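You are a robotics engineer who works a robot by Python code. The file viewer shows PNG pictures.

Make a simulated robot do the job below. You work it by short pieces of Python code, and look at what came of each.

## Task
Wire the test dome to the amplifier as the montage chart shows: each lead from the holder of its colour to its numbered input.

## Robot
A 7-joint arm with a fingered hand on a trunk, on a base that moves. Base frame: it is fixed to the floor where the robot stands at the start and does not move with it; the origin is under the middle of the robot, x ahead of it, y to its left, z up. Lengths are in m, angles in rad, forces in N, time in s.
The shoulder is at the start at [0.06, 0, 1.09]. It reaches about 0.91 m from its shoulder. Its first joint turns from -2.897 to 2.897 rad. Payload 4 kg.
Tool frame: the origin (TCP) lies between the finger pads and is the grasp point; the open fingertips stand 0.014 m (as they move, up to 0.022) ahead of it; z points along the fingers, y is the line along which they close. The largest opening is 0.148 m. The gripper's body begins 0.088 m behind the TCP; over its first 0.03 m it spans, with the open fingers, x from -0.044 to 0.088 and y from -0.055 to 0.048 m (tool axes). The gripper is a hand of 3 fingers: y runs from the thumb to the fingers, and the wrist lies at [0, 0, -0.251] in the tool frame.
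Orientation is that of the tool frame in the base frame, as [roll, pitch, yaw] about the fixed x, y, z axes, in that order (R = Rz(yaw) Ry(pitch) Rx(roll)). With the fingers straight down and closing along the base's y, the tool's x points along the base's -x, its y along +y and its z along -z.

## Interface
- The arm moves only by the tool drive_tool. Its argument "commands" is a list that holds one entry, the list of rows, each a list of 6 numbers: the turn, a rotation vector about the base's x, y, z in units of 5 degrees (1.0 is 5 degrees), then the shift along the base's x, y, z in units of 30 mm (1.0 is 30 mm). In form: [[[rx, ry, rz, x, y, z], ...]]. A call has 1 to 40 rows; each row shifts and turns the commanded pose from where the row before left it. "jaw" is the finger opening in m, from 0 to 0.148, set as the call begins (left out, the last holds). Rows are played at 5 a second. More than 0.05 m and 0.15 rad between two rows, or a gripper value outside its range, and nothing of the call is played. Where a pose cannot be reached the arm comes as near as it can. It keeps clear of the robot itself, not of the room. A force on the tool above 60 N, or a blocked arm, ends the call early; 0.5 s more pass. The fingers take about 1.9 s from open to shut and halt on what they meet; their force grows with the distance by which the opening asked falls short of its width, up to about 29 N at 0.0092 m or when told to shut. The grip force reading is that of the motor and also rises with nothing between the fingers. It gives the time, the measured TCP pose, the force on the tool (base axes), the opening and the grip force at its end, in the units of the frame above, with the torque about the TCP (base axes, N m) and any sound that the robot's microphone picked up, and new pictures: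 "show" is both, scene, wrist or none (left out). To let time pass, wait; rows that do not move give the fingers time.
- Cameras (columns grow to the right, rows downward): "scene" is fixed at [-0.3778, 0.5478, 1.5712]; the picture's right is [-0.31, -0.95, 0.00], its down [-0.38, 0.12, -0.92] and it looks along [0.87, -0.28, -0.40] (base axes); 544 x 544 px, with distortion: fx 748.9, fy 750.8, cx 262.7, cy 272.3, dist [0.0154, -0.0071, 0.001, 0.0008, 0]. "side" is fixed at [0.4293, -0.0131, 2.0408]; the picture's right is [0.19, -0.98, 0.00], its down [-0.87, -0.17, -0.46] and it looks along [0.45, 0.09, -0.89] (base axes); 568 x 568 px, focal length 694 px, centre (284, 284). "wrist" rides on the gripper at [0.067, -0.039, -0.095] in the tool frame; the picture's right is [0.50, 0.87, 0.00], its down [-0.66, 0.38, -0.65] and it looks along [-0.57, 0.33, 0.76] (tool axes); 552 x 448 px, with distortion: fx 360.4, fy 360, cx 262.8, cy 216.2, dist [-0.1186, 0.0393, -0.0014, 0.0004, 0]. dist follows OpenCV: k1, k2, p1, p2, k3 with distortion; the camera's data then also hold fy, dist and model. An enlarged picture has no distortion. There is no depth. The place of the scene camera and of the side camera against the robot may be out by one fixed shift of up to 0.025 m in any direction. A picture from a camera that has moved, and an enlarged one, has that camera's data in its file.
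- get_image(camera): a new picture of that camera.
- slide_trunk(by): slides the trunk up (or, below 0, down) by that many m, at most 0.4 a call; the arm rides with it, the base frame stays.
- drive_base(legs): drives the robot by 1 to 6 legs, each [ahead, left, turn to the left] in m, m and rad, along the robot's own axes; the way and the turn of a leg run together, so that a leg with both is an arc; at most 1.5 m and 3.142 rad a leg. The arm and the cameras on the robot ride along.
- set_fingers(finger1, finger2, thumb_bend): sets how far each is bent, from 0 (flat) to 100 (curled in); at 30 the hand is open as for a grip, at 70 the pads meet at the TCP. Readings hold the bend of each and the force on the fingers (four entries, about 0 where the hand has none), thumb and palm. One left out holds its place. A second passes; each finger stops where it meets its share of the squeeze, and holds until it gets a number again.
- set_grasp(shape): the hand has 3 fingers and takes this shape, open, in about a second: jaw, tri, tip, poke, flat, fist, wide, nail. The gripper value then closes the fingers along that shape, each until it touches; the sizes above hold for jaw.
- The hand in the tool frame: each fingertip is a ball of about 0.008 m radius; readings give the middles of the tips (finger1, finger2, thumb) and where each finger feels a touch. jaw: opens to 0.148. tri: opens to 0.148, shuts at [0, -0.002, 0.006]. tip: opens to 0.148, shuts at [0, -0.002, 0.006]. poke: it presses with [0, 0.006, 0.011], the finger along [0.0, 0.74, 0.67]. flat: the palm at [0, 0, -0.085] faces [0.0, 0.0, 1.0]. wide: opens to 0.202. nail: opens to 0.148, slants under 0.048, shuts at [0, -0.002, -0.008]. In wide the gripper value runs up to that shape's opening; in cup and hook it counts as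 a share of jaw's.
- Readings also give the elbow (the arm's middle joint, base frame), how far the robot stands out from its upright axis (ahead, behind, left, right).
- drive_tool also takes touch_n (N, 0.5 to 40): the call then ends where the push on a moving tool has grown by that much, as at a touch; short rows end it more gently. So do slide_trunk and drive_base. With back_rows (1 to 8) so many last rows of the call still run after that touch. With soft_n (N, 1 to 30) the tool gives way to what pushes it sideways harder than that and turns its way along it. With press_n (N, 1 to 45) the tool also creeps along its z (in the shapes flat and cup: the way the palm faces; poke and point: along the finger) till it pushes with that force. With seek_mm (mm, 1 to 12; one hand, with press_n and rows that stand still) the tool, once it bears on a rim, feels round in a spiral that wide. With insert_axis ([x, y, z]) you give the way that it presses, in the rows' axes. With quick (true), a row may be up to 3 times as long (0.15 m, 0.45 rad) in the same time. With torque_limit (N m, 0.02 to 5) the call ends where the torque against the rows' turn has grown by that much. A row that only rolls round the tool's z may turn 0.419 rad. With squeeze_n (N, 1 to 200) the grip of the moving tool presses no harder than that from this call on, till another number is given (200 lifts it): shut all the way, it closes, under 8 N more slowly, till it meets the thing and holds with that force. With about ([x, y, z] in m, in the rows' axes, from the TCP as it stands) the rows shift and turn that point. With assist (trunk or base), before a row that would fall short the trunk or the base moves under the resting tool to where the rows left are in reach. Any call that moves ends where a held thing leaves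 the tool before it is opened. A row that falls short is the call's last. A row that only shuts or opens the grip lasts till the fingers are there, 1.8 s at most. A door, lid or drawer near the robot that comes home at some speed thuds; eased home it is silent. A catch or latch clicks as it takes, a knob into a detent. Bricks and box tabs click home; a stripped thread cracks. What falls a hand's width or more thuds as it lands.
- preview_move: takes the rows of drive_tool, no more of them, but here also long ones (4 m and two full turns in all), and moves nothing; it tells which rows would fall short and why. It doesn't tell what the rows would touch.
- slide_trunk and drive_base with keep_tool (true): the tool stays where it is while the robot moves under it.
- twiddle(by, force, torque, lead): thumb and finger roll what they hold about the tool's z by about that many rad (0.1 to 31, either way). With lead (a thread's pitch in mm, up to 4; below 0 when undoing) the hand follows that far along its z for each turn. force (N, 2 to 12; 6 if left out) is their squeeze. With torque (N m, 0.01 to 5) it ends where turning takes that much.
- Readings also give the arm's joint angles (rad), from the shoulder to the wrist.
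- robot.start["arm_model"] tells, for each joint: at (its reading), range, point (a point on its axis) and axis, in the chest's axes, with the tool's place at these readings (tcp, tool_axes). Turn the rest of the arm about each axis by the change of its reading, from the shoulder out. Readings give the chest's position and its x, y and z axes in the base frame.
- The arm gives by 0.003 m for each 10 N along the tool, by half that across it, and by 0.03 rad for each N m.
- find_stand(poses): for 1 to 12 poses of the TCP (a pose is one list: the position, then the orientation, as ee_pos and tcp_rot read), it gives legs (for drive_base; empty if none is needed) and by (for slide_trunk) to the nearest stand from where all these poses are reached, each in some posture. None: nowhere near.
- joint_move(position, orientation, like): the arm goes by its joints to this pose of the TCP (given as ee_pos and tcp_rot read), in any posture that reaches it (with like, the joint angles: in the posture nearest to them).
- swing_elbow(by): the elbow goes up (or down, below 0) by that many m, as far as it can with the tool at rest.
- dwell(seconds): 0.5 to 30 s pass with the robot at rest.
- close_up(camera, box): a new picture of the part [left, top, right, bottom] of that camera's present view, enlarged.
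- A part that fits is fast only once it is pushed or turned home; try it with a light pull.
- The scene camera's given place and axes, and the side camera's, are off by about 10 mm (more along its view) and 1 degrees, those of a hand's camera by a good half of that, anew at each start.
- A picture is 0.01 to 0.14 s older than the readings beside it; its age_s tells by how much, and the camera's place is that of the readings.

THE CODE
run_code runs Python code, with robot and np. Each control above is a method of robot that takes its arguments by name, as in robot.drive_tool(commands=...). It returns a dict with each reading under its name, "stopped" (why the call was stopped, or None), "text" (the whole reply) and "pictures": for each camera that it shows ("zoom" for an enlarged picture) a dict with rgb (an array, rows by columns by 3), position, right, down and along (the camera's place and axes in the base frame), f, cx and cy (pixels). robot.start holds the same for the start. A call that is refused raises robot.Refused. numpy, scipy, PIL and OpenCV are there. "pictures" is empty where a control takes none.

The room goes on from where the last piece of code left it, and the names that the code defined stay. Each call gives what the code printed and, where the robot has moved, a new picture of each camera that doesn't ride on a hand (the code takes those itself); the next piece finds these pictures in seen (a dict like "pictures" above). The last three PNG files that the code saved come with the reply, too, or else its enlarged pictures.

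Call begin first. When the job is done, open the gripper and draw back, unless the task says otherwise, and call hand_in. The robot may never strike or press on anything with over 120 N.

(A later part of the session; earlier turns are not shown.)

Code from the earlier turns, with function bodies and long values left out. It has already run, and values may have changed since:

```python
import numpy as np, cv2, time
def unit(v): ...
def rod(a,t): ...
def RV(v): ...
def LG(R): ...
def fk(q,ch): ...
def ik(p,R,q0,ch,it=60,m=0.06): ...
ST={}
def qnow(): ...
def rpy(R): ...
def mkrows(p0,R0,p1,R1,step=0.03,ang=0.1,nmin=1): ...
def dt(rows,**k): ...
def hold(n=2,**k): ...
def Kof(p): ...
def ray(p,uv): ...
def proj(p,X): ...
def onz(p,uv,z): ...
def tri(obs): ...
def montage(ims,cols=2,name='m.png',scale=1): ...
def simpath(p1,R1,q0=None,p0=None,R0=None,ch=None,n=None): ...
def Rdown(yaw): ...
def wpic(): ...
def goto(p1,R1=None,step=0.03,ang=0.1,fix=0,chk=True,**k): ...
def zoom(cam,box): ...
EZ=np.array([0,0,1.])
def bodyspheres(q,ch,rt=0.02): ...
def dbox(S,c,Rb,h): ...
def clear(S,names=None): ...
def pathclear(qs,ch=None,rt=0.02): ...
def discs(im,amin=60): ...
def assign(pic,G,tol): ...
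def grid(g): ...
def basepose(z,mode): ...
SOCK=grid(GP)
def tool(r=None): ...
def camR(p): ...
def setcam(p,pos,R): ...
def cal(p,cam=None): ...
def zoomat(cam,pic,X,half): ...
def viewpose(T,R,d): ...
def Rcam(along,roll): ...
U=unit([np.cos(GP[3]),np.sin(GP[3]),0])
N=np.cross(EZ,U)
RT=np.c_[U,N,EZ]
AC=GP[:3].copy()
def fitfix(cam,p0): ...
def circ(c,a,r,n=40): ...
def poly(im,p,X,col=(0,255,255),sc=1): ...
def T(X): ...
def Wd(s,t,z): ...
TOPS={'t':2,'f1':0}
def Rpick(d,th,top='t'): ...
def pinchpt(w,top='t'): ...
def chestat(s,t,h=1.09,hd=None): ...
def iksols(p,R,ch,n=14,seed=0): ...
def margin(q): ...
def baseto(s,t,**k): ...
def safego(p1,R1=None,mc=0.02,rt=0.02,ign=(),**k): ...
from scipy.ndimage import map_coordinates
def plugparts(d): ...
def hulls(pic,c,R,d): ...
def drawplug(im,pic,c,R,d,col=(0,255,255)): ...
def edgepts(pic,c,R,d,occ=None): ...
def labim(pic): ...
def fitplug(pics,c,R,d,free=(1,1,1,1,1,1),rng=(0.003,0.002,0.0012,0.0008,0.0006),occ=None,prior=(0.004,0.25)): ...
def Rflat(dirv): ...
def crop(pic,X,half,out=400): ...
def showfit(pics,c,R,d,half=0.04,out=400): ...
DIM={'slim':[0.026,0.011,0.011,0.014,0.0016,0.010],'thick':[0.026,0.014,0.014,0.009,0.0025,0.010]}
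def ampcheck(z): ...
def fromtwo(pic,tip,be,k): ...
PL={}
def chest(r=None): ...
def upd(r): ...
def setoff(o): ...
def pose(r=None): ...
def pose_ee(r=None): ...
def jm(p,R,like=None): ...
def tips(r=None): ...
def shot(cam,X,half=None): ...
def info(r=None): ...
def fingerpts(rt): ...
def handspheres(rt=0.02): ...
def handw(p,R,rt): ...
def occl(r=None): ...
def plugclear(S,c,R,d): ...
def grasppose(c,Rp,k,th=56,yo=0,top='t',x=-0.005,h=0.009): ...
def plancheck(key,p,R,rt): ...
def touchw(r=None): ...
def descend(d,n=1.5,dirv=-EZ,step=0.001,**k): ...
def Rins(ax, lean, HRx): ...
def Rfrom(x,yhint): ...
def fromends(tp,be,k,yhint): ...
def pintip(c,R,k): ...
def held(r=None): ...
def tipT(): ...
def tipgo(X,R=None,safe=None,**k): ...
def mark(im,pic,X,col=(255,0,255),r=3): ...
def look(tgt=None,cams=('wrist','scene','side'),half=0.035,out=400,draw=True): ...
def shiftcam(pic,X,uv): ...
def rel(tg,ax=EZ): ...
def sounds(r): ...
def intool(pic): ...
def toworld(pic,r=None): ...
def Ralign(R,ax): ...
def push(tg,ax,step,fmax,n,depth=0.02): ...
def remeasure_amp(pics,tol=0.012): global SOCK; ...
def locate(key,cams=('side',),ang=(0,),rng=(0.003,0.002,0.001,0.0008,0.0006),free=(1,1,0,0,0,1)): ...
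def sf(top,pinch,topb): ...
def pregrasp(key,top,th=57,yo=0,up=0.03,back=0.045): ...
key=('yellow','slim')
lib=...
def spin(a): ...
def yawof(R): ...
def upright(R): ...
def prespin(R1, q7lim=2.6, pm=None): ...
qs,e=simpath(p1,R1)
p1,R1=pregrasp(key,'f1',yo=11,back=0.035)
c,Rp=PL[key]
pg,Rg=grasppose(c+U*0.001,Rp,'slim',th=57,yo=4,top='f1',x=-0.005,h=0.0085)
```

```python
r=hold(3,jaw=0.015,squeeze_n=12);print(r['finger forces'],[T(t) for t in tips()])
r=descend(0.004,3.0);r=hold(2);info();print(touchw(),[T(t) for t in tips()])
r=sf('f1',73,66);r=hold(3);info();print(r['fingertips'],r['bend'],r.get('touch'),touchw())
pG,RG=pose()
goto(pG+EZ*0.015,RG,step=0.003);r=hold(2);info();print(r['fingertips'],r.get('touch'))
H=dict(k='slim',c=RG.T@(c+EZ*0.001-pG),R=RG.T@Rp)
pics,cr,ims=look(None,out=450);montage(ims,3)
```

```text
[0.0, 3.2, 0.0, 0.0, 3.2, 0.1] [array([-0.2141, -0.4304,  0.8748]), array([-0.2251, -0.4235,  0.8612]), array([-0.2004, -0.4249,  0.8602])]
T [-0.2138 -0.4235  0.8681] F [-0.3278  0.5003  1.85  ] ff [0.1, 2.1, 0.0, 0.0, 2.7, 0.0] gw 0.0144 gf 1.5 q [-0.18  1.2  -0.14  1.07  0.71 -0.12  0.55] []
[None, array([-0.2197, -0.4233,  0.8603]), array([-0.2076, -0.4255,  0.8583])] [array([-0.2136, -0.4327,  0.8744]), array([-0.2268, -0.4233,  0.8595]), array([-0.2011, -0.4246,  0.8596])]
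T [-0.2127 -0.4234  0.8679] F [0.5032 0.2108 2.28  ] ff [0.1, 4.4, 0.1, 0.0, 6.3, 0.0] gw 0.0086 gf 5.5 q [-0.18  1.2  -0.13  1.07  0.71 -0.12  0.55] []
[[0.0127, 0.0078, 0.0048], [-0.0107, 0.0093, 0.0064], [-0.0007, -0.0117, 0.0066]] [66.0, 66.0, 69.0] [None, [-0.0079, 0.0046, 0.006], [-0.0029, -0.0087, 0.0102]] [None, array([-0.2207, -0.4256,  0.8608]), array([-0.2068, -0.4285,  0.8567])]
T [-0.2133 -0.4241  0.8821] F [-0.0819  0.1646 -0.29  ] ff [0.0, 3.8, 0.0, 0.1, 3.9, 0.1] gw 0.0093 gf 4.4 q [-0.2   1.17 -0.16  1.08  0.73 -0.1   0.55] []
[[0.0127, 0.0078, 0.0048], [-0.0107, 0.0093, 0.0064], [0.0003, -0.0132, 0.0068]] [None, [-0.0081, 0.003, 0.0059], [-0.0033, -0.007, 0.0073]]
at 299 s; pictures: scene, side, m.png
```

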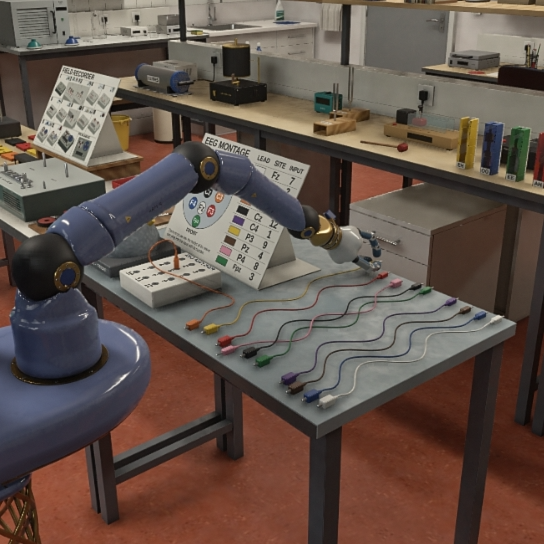

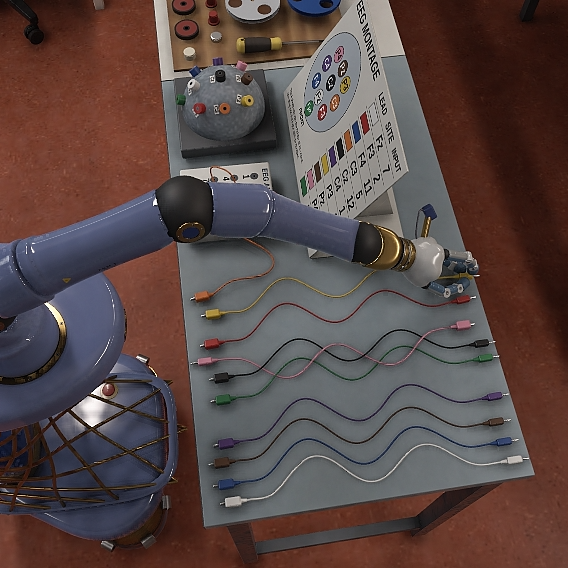

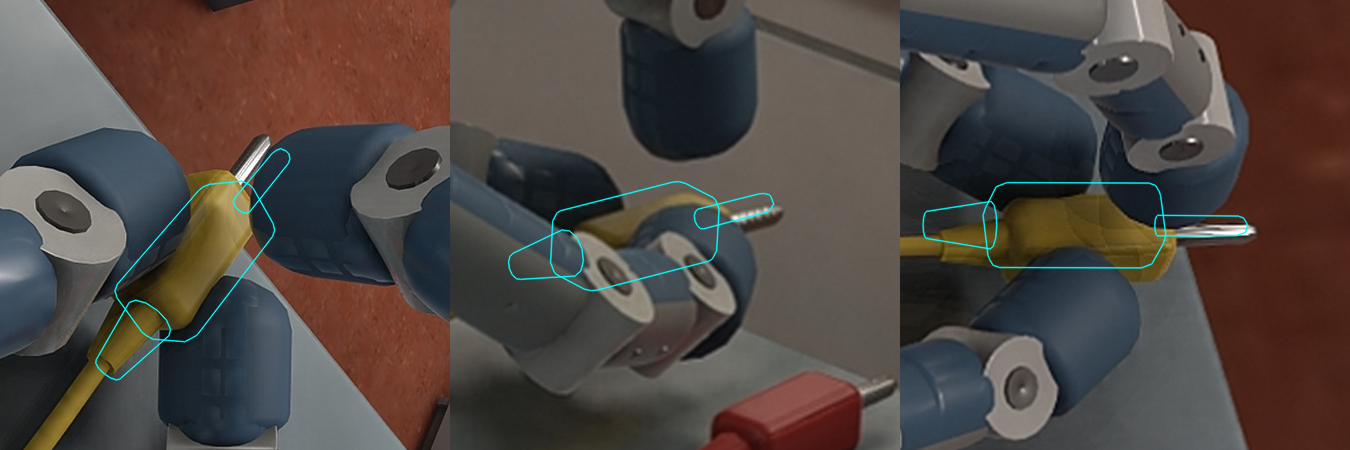

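```python
r=hold(2,squeeze_n=200);print(r['finger forces'])
r=sf('f1',74,67);r=hold(3);info();print(r['fingertips'],r['bend'],r.get('touch'))
pics,cr,ims=look(None,out=450,draw=False);montage(ims,3)
```

```text
[0.0, 3.9, 0.1, 0.0, 4.0, 0.0]
T [-0.2133 -0.4241  0.8821] F [-0.0032 -0.0095 -0.56  ] ff [0.1, 12.7, 0.0, 0.0, 12.9, 0.0] gw 0.0033 gf 13.1 q [-0.2   1.17 -0.16  1.08  0.73 -0.1   0.55] []
[[0.0123, 0.0072, 0.0054], [-0.0089, 0.0131, 0.0078], [-0.0005, -0.0083, 0.0051]] [67.0, 66.0, 70.0] [None, [-0.0076, 0.0081, 0.006], [-0.0022, -0.0021, 0.006]]
at 301 s; pictures: scene, side, m.png
```

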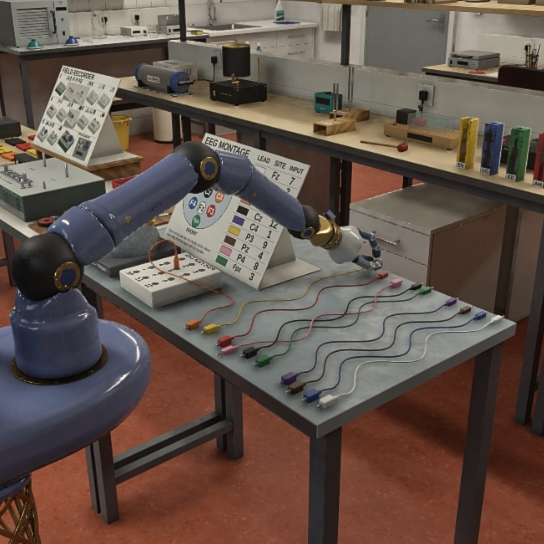

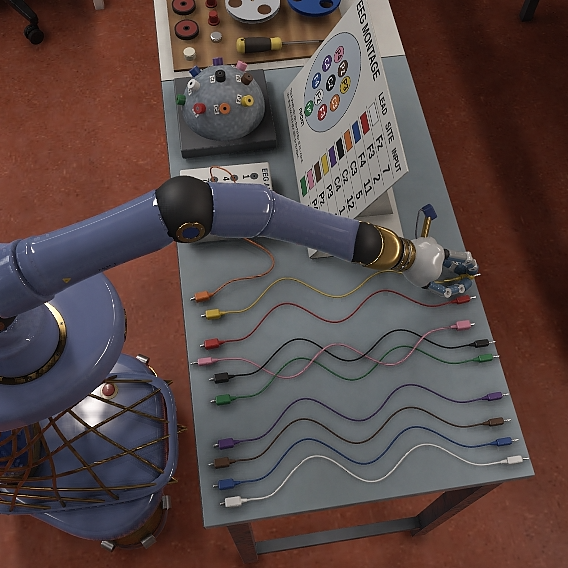

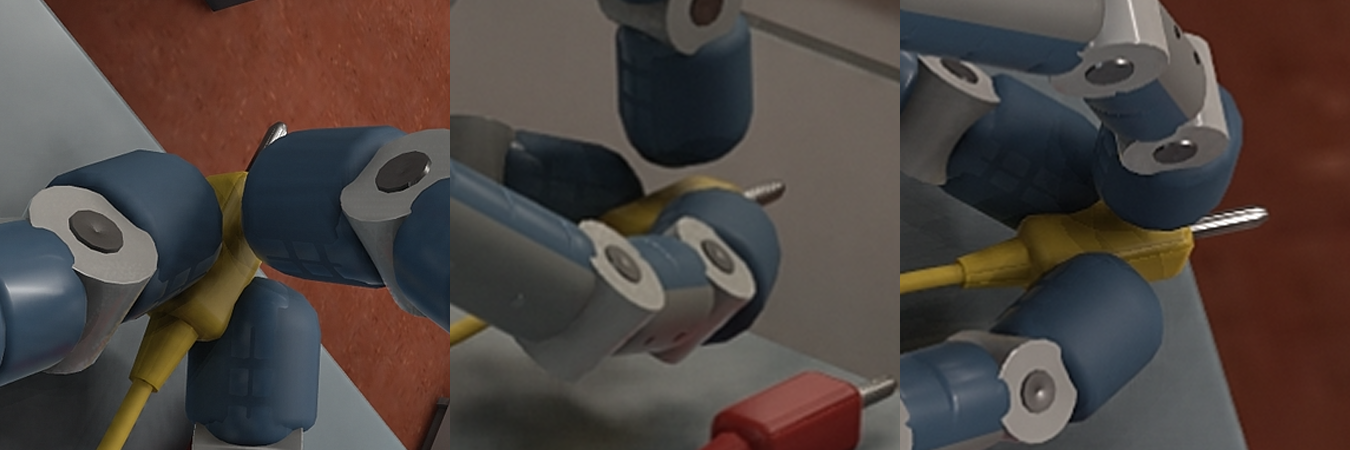

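```python
R2=Rins(EZ,U,H['R']);p,R=pose()
def between(Ra,Rb,f): return RV(LG(Rb@Ra.T)*f)@Ra
safego(Wd(-0.28,-0.38,0.95),R,mc=0.01)
safego(Wd(-0.3,-0.15,1.0),between(R,R2,0.55),mc=0.03)
safego(Wd(-0.12,0.02,0.99),R2,mc=0.03);r=hold(3);info();print(r['fingertips'])
pics,cr,ims=look(None,out=500);montage(ims,3)
```

```text
T [-0.1181  0.0195  0.9881] F [ 0.1963  0.1134 -0.27  ] ff [0.0, 12.7, 0.1, 0.0, 12.7, 0.0] gw 0.0033 gf 12.1 q [-0.7   0.49 -0.03  1.76 -0.44  1.31  0.22] []
[[0.0123, 0.0072, 0.0054], [-0.0089, 0.0131, 0.0078], [-0.0005, -0.0083, 0.0051]]
at 309 s; pictures: scene, side, m.png
```

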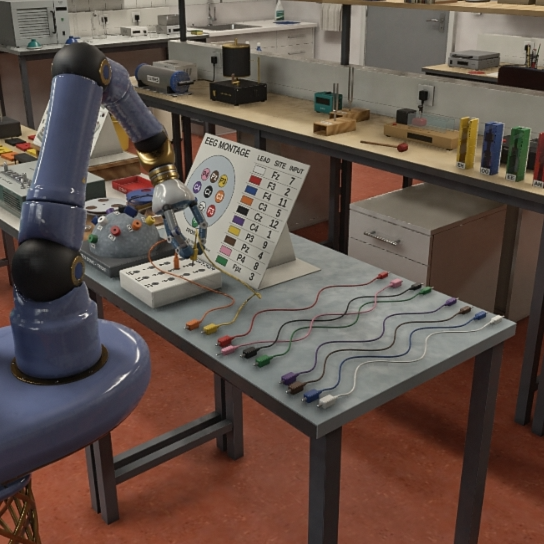

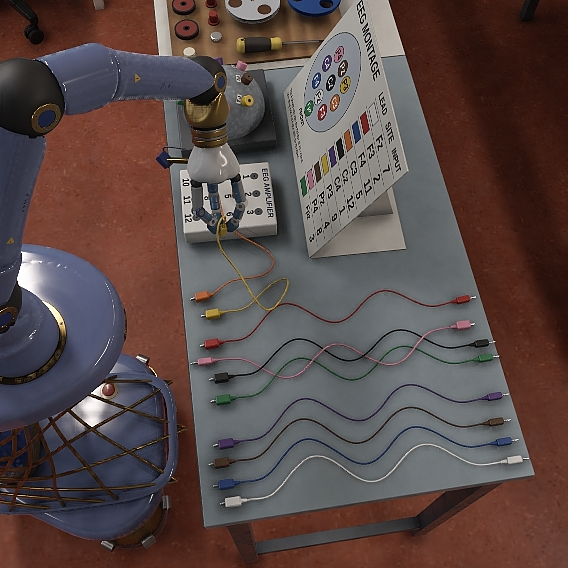

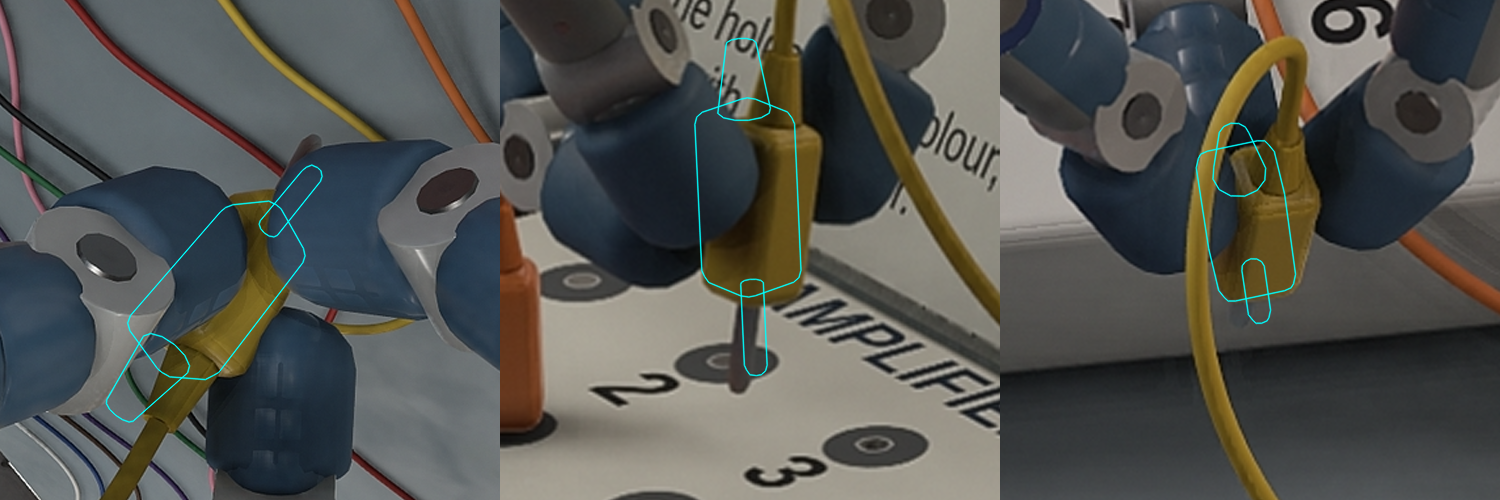

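```python
lib=r'''
def escore(pics,c,R,d,occ):
    tot=[];
    for pic in pics:
        X,Nn,uv,sc=edgepts(pic,c,R,d,occ)
        if len(X)==0:continue
        L=labim(pic);o=0.0006*sc
        f=lambda P:np.stack([map_coordinates(L[...,i],[P[:,1],P[:,0]],order=1,mode='nearest') for i in range(3)],-1)
        g=np.linalg.norm((f(uv+Nn*o)-f(uv-Nn*o))*[0.7,1,1],axis=1);tot+=list(np.tanh(g/12))
    return float(np.sum(tot)/(len(tot)+15))
def autofit(pics,c,R,k,n=14,sp=0.003,sr=0.15,seed=0,pivot=-0.005):
    rs=np.random.RandomState(seed);d=DIM[k];occ=occl();out=[]
    for i in range(n):
        Ri=R@RV(rs.randn(3)*sr*[1.3,1,1]*(i>0));ci=c+rs.randn(3)*sp*0.6*(i>0)+(R[:,0]-Ri[:,0])*pivot
        try:ci,Ri,q=fitplug(pics,ci,Ri,d,occ=occ,rng=(0.003,0.002,0.0015,0.001))
        except Exception:continue
        out.append((escore(pics,ci,Ri,d,occ),ci,Ri))
    out.sort(key=lambda o:-o[0]);res=[]
    for s,ci,Ri in out[:3]:
        ci,Ri,q=fitplug(pics,ci,Ri,d,occ=occ,rng=(0.0015,0.001,0.0008,0.0006,0.0006));res.append((escore(pics,ci,Ri,d,occ),ci,Ri,q))
    res.sort(key=lambda o:-o[0]);return res[0][1],res[0][2],(round(res[0][0],2),round(res[0][3],2))
def sethand(c,R):
    p,Rt=pose();H['c']=Rt.T@(c-p);H['R']=Rt.T@R
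    print('hand c',H['c'],'x',H['R'][:,0],'alpha',round(np.degrees(np.arccos(H['R'][2,0])),1))
def manual(cr,tipuv,bootuv):
    tp,e1=tri([(cr[i],u) for i,u in tipuv.items()]);be,e2=tri([(cr[i],u) for i,u in bootuv.items()]);print('manual',e1,e2,round(np.linalg.norm(tp-be),4))
    c,R=fromends(tp,be,H['k'],held()[1][:,1]);best=None;occ=occl()
    for a in [-0.5,-0.25,0,0.25,0.5]:
        f=fitplug(cr,c,R@RV([a,0,0]),DIM[H['k']],occ=occ,rng=(0.0012,0.001,0.0008,0.0006));s=escore(cr,f[0],f[1],DIM[H['k']],occ)
        if best is None or s>best[0]:best=(s,)+f
    return best[1],best[2],(round(best[0],2),round(best[3],2))
'''
open('lib4.py','a').write(lib);exec(lib)
t0=time.time();ca,Ra,qa=autofit(cr,*held(),'slim');print(time.time()-t0,qa)
cm,Rm,qm=manual(cr,{0:(316,136),1:(237,392),2:(238,326)},{0:(155,425),1:(286,55),2:(287,122)});print(qm,(ca-cm)*1000,Ra[:,0]-Rm[:,0])
sethand(cm,Rm)
montage(showfit(cr,ca,Ra,DIM['slim'],0.033,330)+showfit(cr,cm,Rm,DIM['slim'],0.033,330),3)
```

```text
5.732543468475342 (0.74, 0.93)
manual [0.0007, 0.0005, 0.0003] [0.0013, 0.0012, 0.0018] 0.0504
(0.75, 0.91) [ 0.2275 -0.0586 -0.2227] [ 0.0102 -0.0006 -0.001 ]
hand c [-0.0053  0.0033  0.0126] x [0.5431 0.1404 0.8278] alpha 34.1
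at 309 s; pictures: m.png
```

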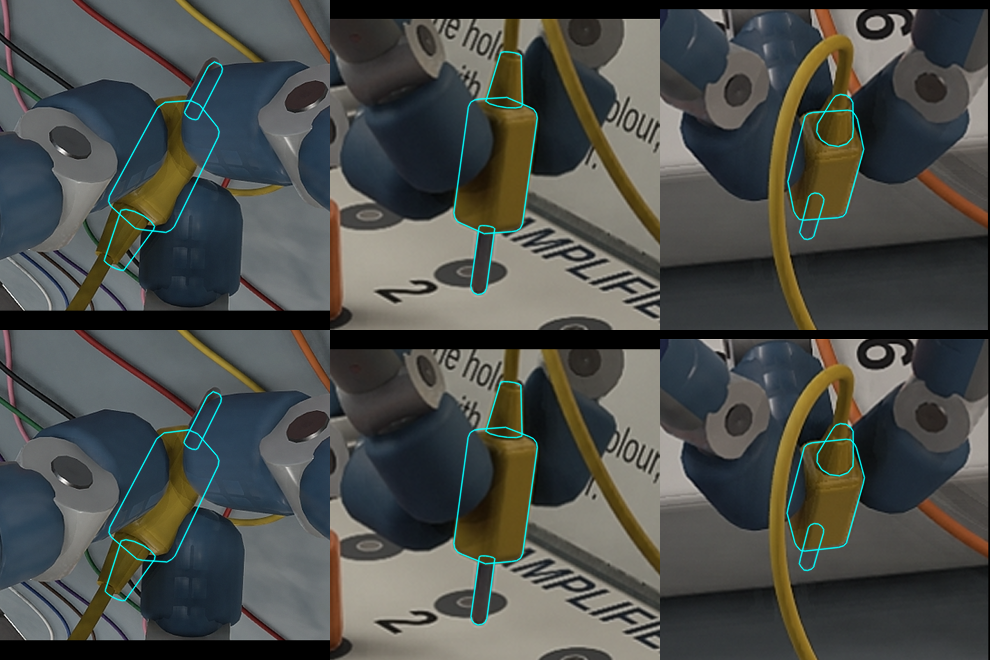

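```python
ims=[]
for b in [69,70.5,72]:
    r=upd(robot.set_fingers(finger1=b));r=hold(2);print(b,r['fingertips'],r['finger forces'],r.get('touch'))
    pics,cr,_=look(None,out=500);c_,R_,q=autofit(cr,*held(),'slim',n=3,sp=0.001,sr=0.08);sethand(c_,R_)
    ims+=showfit(cr,c_,R_,DIM['slim'],0.033,330)
    if r['finger forces'][0]>3:break
montage(ims,3)
```

```text
69 [[0.0087, 0.0054, 0.0069], [-0.0089, 0.0131, 0.0078], [-0.0005, -0.0083, 0.0051]] [0.0, 12.8, 0.1, 0.0, 12.8, 0.0] [None, [-0.0076, 0.0084, 0.0062], [-0.0022, -0.0026, 0.0058]]
hand c [-0.0051  0.0035  0.0127] x [0.5471 0.1452 0.8244] alpha 34.5
70.5 [[0.0056, 0.0041, 0.0054], [-0.0088, 0.0126, 0.006], [0.0002, -0.0077, 0.006]] [1.4, 12.5, 0.1, 0.1, 12.5, 0.0] [[0.0014, 0.0006, 0.0088], [-0.0073, 0.008, 0.0059], [-0.002, -0.003, 0.0067]]
hand c [-0.0057  0.0029  0.0129] x [0.5283 0.1485 0.836 ] alpha 33.3
72 [[0.0033, 0.0022, 0.003], [-0.0113, 0.011, 0.0069], [-0.0001, -0.0096, 0.006]] [4.6, 12.2, 0.0, 0.0, 12.1, 0.0] [[-0.0015, 0.0005, 0.0079], [-0.0076, 0.0065, 0.0059], [-0.0016, -0.004, 0.0062]]
hand c [-0.007   0.0013  0.0132] x [0.4555 0.1618 0.8754] alpha 28.9
at 313 s; pictures: scene, side, m.png
```

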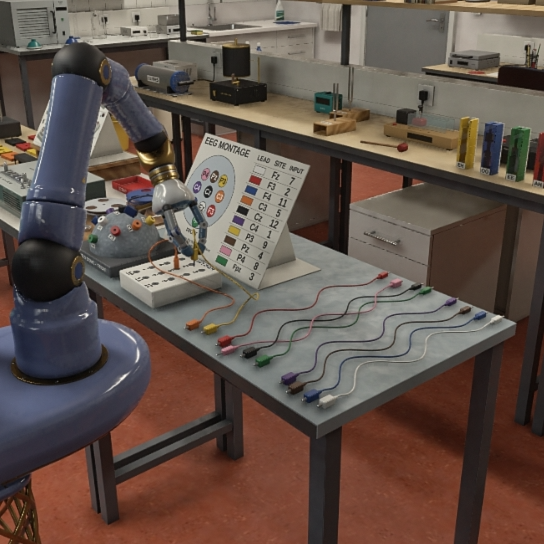

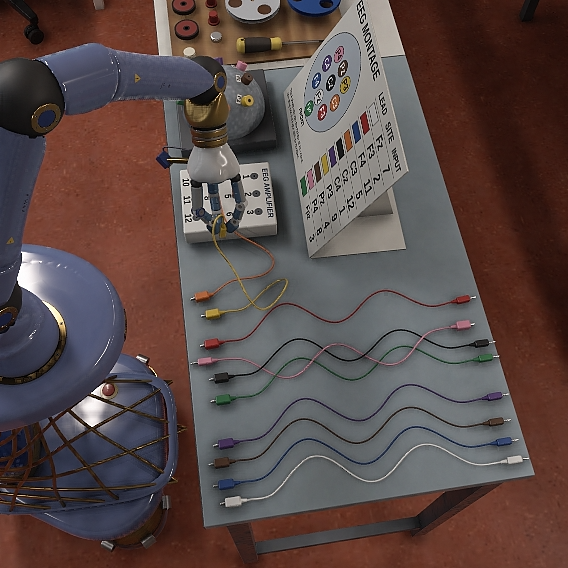

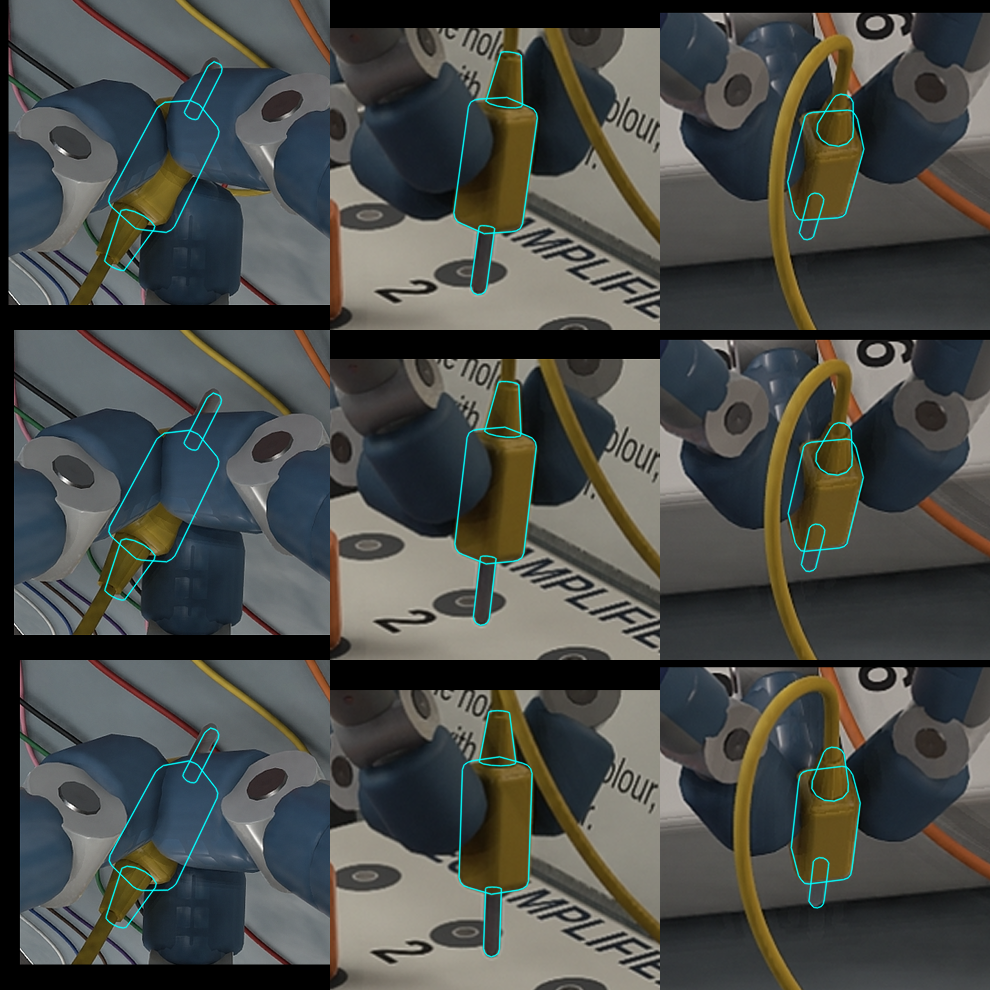

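```python
lib=r'''
def Ralign(R,ax):
    a=R@H['R'][:,0];b=-unit(ax);v=np.cross(a,b);s=np.linalg.norm(v);return RV(v/max(s,1e-9)*np.arctan2(s,a@b))@R
def tipT(): return pintip(H['c'],H['R'],H['k'])
def held(r=None):
    p,R=tool(r);return p+R@H['c'],R@H['R']
def remeasure(tg,ax,use=(0,1,2),n=4,sp=0.0012,sr=0.06,out=400):
    pics,cr,_=look(None,out=500);c_,R_,q=autofit([cr[i] for i in use],*held(),H['k'],n=n,sp=sp,sr=sr);sethand(c_,R_);print('fit',q,'rel',rel(tg,ax))
    ims=[]
    for o in cr:
        im=o['rgb'].copy();drawplug(im,o,c_,R_,DIM[H['k']]);mark(im,o,tg);ims.append(cv2.resize(im,(out,out),interpolation=cv2.INTER_AREA))
    ST['cr']=cr
    return ims
'''
open('lib4.py','a').write(lib);exec(lib)
tg=SOCK[8];ax=EZ
R4=Ralign(pose()[1],ax)
tipgo(tg+ax*0.035-U*0.01,R4,safe=0.015);tipgo(tg+ax*0.005,R4,fix=1,step=0.008);hold(2);info()
montage(remeasure(tg,ax,use=(1,2),out=500),3)
```

```text
T [-0.0337  0.0304  0.9362] F [-0.0914  0.1362  0.11  ] ff [4.4, 12.3, 0.1, 0.1, 12.4, 0.0] gw 0.0 gf 14.5 q [-0.84  0.59  0.    1.74 -0.47  1.14  0.5 ] []
hand c [-0.0081  0.0007  0.0128] x [0.4493 0.1585 0.8792] alpha 28.5
fit (0.75, 0.96) rel (array([-1.8, -0.2,  5.7]), 5.7, 0.4)
at 320 s; pictures: scene, side, m.png
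```

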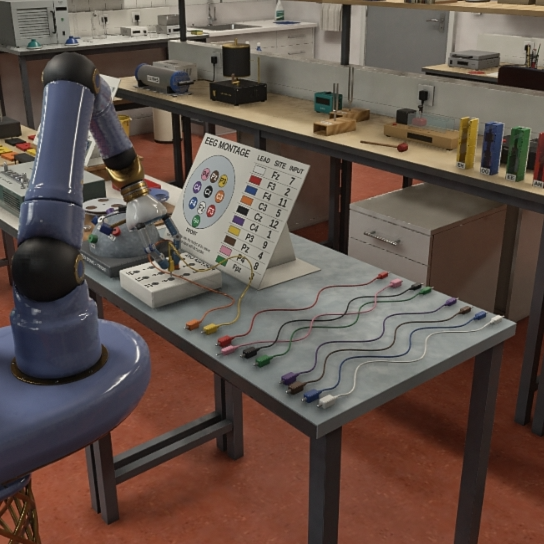

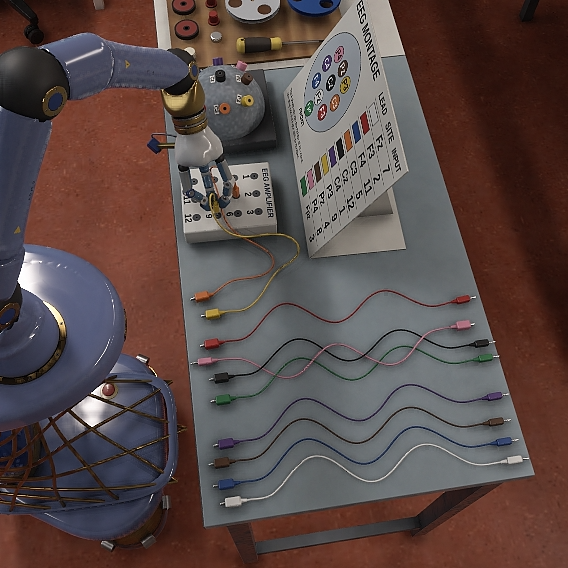

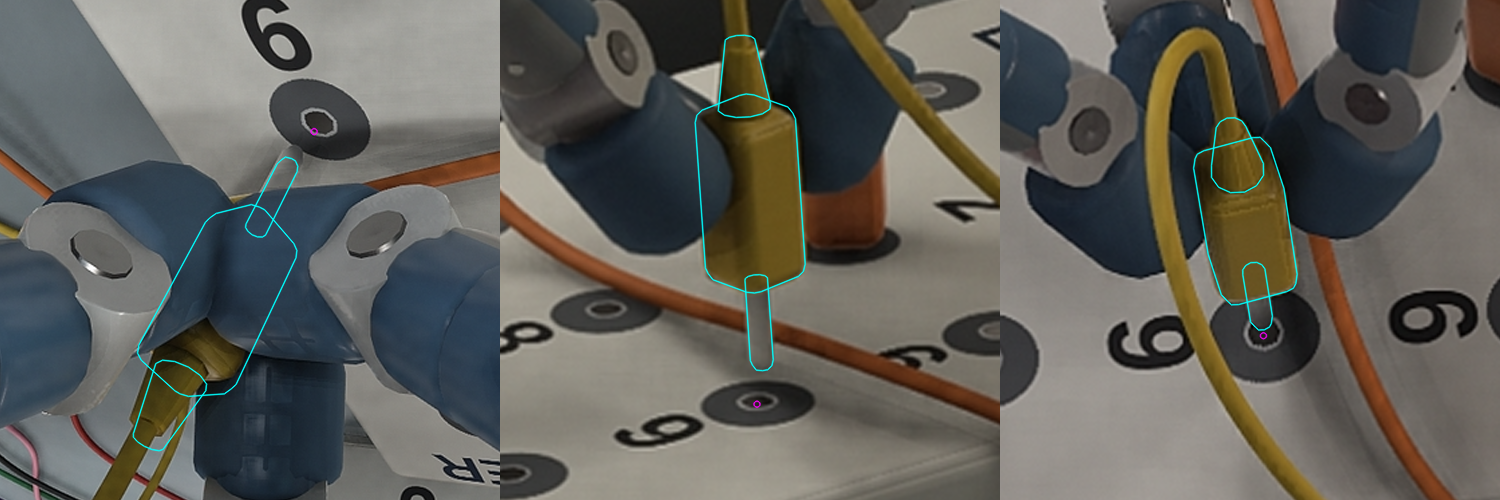

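```python
lib=r'''
def sounds(r): return r.get('heard') or ''
def push(tg,ax,step,fmax,n,depth=0.02):
    for i in range(n):
        f0=np.array(ST['r']['wrist_force'])@ax
        r=descend(step,float(np.clip(fmax-f0,2,40)),dirv=-ax);F=np.array(r['wrist_force']);ff=r['finger forces']
        print(rel(tg,ax),'Fax %.1f lat %.1f'%(F@ax,np.linalg.norm(F-ax*(F@ax))),ff[0],ff[1],ff[4],sounds(r),'stop' if r['stopped'] else '')
        if 'snap' in str(sounds(r)) or 'click' in str(sounds(r)):return True
        if r['stopped'] or F@ax>fmax or rel(tg,ax)[1]<-depth*1000:return False
    return False
'''
open('lib4.py','a').write(lib);exec(lib)
tipgo(tg+ax*0.002,fix=1,step=0.002);print(rel(tg,ax))
push(tg,ax,0.003,6,3)
pics,cr,ims=look(tg,out=400);montage(ims,3)
```

```text
(array([0.4, 0.3, 2.5]), 2.5, 0.4)
(array([ 0.3, -0.1, -0.7]), -0.7, 0.5) Fax -0.2 lat 0.1 4.4 12.3 12.4  
(array([ 0.6,  0. , -3.2]), -3.2, 0.4) Fax 1.6 lat 0.6 4.8 12.4 12.5  
(array([ 0.7,  0.3, -7. ]), -7.0, 0.5) Fax 2.3 lat 0.3 4.4 12.6 12.6
at 327 s; pictures: scene, side, m.png
```

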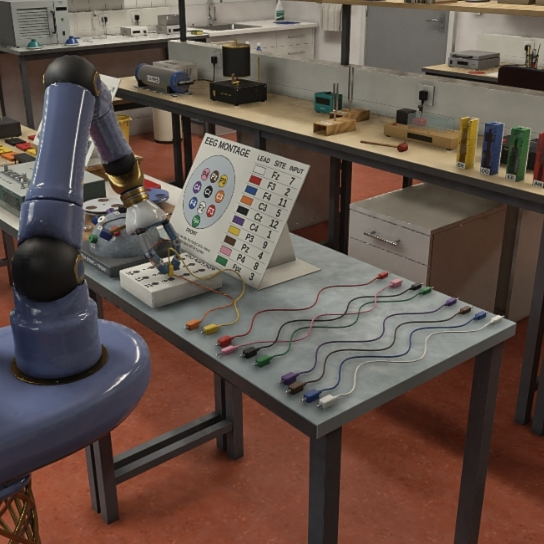

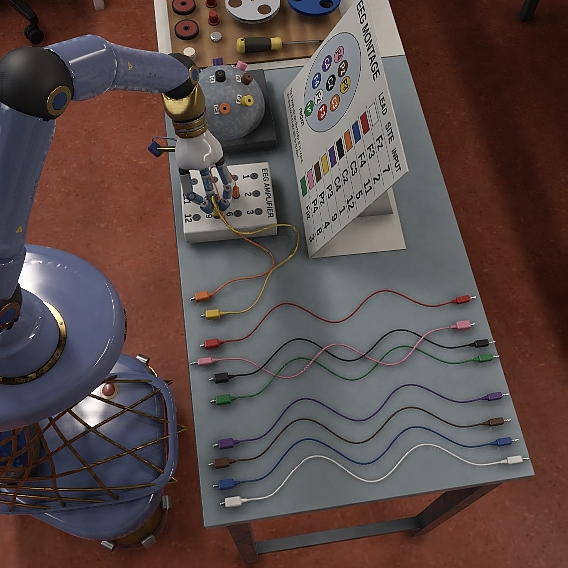

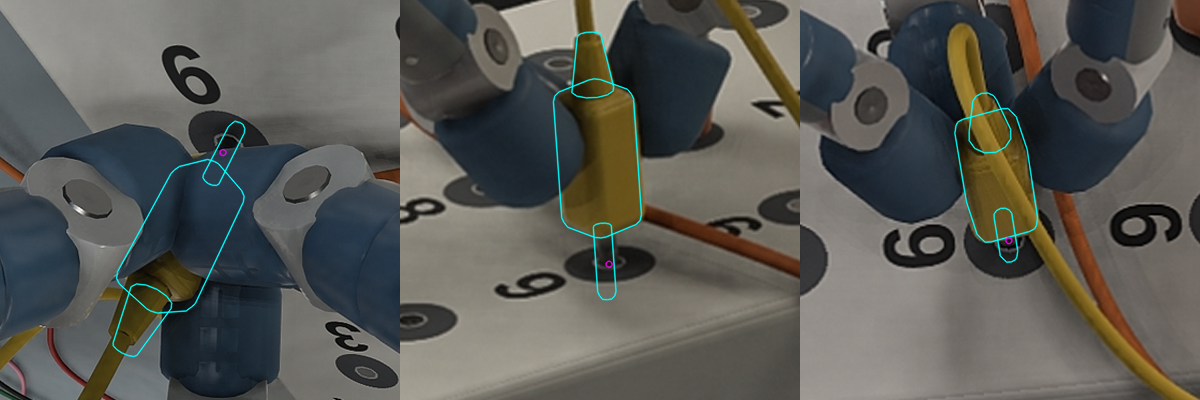

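```python
ok=push(tg,ax,0.002,12,8,depth=0.019);print(ok)
r=hold(2);info();print(r['fingertips'],r.get('touch'))
pics,cr,ims=look(tg,out=400);montage(ims,3)
```

```text
(array([-0.4,  1.6, -7.7]), -7.7, 0.5) Fax 1.8 lat 1.8 5.6 13.4 11.8  
(array([-0.1,  0.8, -8. ]), -8.0, 0.6) Fax 5.5 lat 1.8 5.5 13.7 12.0  
(array([ 0. ,  0.2, -9.7]), -9.7, 0.6) Fax 8.2 lat 1.3 0.3 14.0 13.0  
(array([  0. ,   0.3, -14.1]), -14.1, 0.6) Fax 5.4 lat 0.5 0.2 14.0 13.6 snap 
True
T [-0.0318  0.0309  0.9165] F [-0.0075 -0.5565  5.83  ] ff [0.2, 14.0, 0.0, 0.1, 13.5, 0.0] gw 0.0 gf 13.8 q [-0.85  0.63 -0.    1.75 -0.48  1.1   0.52] []
[[0.0053, 0.0032, 0.0041], [-0.011, 0.0114, 0.0073], [0.0005, -0.008, 0.0059]] [None, [-0.0086, 0.0058, 0.0068], [-0.002, -0.0039, 0.0066]]
at 331 s; pictures: scene, side, m.png
```

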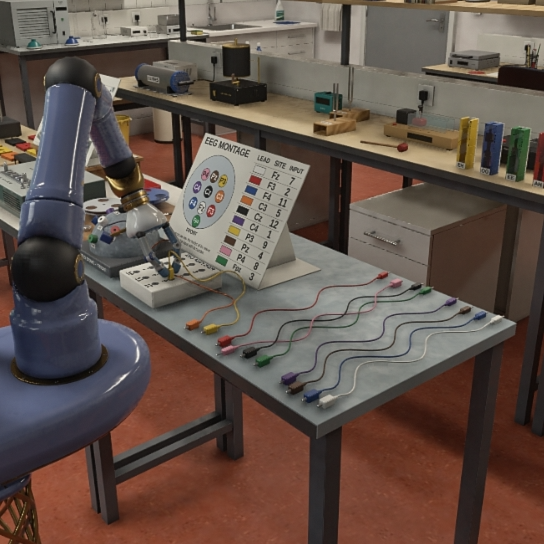

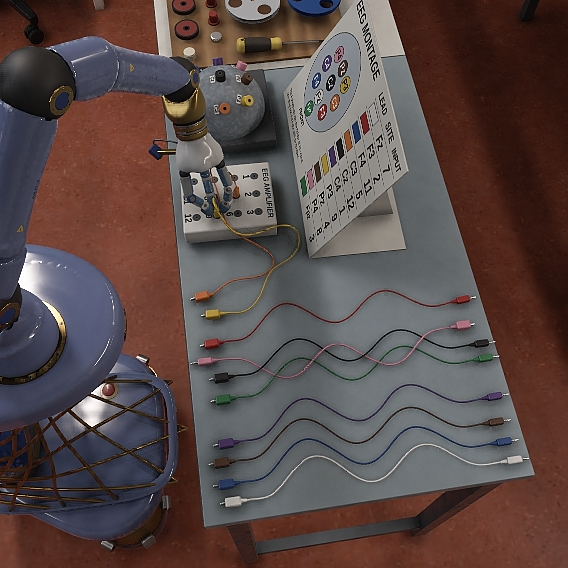

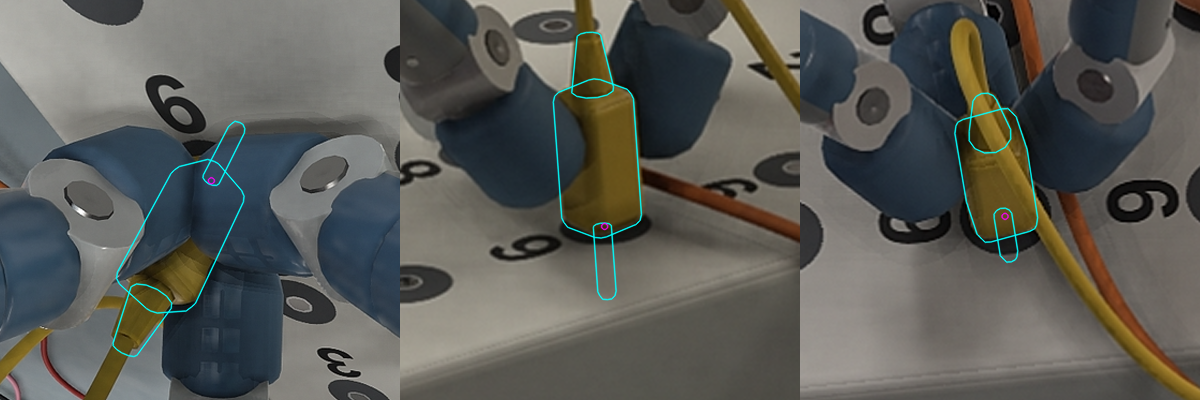

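```python
lib=r'''
def release(top,ax,pb=63.5,tb=68.5,dist=0.11,mix=0.6):
    p,R=pose();f=np.array(ST['r']['wrist_force'])@ax
    if f>2:goto(p+ax*min(0.0015,f*0.00022),R)
    r=sf(top,pb,tb);r=hold(1);print('opened',RT.T@np.array(r['wrist_force']),r['finger forces'])
    d=unit(ax*(1-mix)-R[:,2]*mix)
    r=descend(0.025,4,dirv=d,step=0.003);print('up',r['stopped'],RT.T@np.array(r['wrist_force']),sounds(r))
    if r['stopped']:return False
    hold(1,jaw=0.03)
    r=descend(dist-0.025,4,dirv=d,step=0.005);print('up',r['stopped'],RT.T@np.array(r['wrist_force']),sounds(r))
    return not r['stopped']
'''
open('lib4.py','a').write(lib);exec(lib)
release('f1',ax);info();del PL['yellow','slim']
X=AC+EZ*0.03-U*0.04
montage([shot('scene',X,70),shot('side',X,80)],3)
```

```text
opened [-0.1578  0.1584  0.5   ] [0.1, 0.0, 0.1, 0.0, 0.1, 0.0]
up None [-0.224  -1.2961  0.3   ] 
up None [ 1.0753  0.061  -0.7   ] 
T [-0.0002  0.0405  1.0207] F [ 1.0753  0.061  -0.7   ] ff [0.0, 0.1, 0.0, 0.0, 0.0, 0.0] gw 0.0306 gf 0.0 q [-0.88  0.51  0.03  1.58 -0.42  1.39  0.44] []
at 340 s; pictures: scene, side, m.png
```

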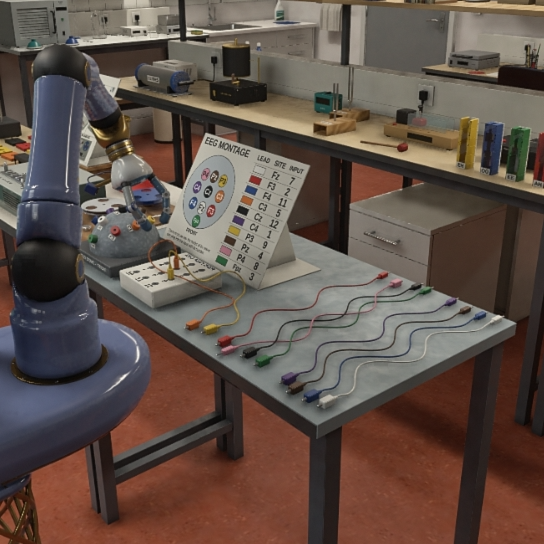

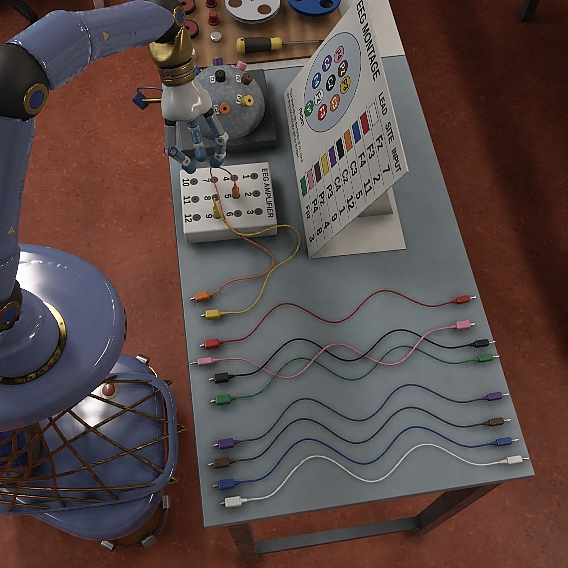

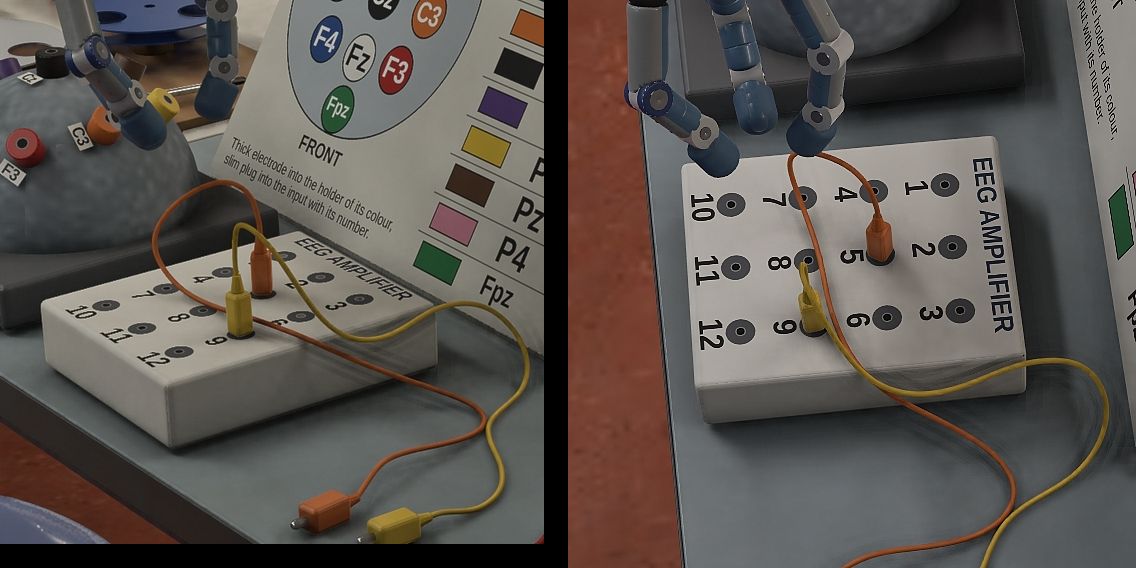

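```python
lib=r'''
SEAT={}
def pinchforce(top,r=None):
    ff=(r or ST['r'])['finger forces'];f=[ff[0],ff[1],ff[4]];t=f.pop(TOPS[top]);return f,t
def straddle(key,top,th=57,yo=0,x=-0.005,dz=0,mc=0.005,dxy=0):
    c,Rp=PL[key];k=key[1];pg,Rg=grasppose(c+dxy,Rp,k,th=th,yo=yo,top=top,x=x,h=0.0085+dz)
    safego(pg+EZ*(0.014 if k=='slim' else 0.018),Rg,mc=mc,fix=2,jaw=DIM[k][1]+0.011,squeeze_n=12,step=0.01);hold(3)
    r=descend(0.024,1.5);r=hold(2);z=np.delete(tips()[:,2],TOPS[top]);print('straddle tips z',z,'touch',touchw(),r['finger forces'])
    return z.max()<0.8615+dz
def pinch(key,top):
    c,Rp=PL[key];k=key[1]
    r=hold(3,jaw=DIM[k][1]+0.004,squeeze_n=12);print('narrow',pinchforce(top))
    r=descend(0.004 if k=='slim' else 0.003,3.0);r=hold(1)
    r=sf(top,73,66 if k=='slim' else 64);r=hold(2);print('pinch',pinchforce(top),touchw())
    pG,RG=pose();H.update(k=k,c=RG.T@(c+EZ*0.001-pG),R=RG.T@Rp,top=top,key=key)
    goto(pG+EZ*0.015,RG,step=0.003);r=hold(1);print('lifted',pinchforce(top),sounds(r))
    return min(pinchforce(top)[0])>2
def firm(top,b0=70,bmax=73,ft=3):
    hold(1,squeeze_n=200);r=sf(top,74,b0);r=hold(2);b=b0;print('firm',b,pinchforce(top))
    while pinchforce(top)[1]<ft and b<bmax:
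        b+=0.75;r=upd(robot.set_fingers(**{['finger1','finger2','thumb_bend'][TOPS[top]]:b}));print('firm',b,pinchforce(top))
    r=hold(1);print(r['fingertips'],r.get('touch'))
def seatclear(p,R,rt=0.016):
    S=handw(p,R,rt);S[:,3]+=0.0015;m=9
    for c,Rp,k in SEAT.values():m=min(m,plugclear(S,c,Rp,DIM[k]))
    return m
def seated(name,tg,ax,k): SEAT[name,k]=(tg+ax*0.013,Rfrom(-ax,U+0.01*N),k)
def between(Ra,Rb,f): return RV(LG(Rb@Ra.T)*f)@Ra
def Rins(ax,lean,HRx):
    a=HRx[:,0];b=unit(-EZ-a*(-EZ@a));A=-unit(ax);B=unit(lean-A*(lean@A))
    return np.c_[A,B,np.cross(A,B)]@np.c_[a,b,np.cross(a,b)].T
def hdir(deg): return rod(EZ,np.radians(deg))@U
'''
open('lib4.py','a').write(lib);exec(lib)
seated('orange',SOCK[4],EZ,'slim');seated('yellow',SOCK[8],EZ,'slim')
key=('red','slim');ims=locate(key)
p1,R1=pregrasp(key,'f1',yo=0,back=0.04)
safego(pose()[0]+EZ*0.04)
safego(Wd(-0.3,-0.12,1.05),between(pose()[1],R1,0.5));safego(p1-U*0.05+EZ*0.02,R1,jaw=0.024);safego(p1,R1,mc=0.012);hold();info()
montage(ims+locate(key,('wrist','side')),3)
```

```text
('red', 'slim') at [-0.2595 -0.42    0.8571] moved [-2.9 -0.1  0. ] dir -84 q 0.77
check ({('pink', 'thick'): np.float64(0.0024)}, {'table': 0.0007})
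T [-0.2632 -0.3731  0.9002] F [ 0.2242 -0.1491 -0.16  ] ff [0.0, 0.0, 0.0, 0.0, 0.1, 0.0] gw 0.0246 gf 0.1 q [ 0.5   1.15  0.79  1.42  0.68 -0.35 -0.3 ] []
('red', 'slim') at [-0.2595 -0.4199  0.8571] moved [0.  0.1 0. ] dir -84 q 0.59
at 348 s; pictures: scene, side, m.png
```

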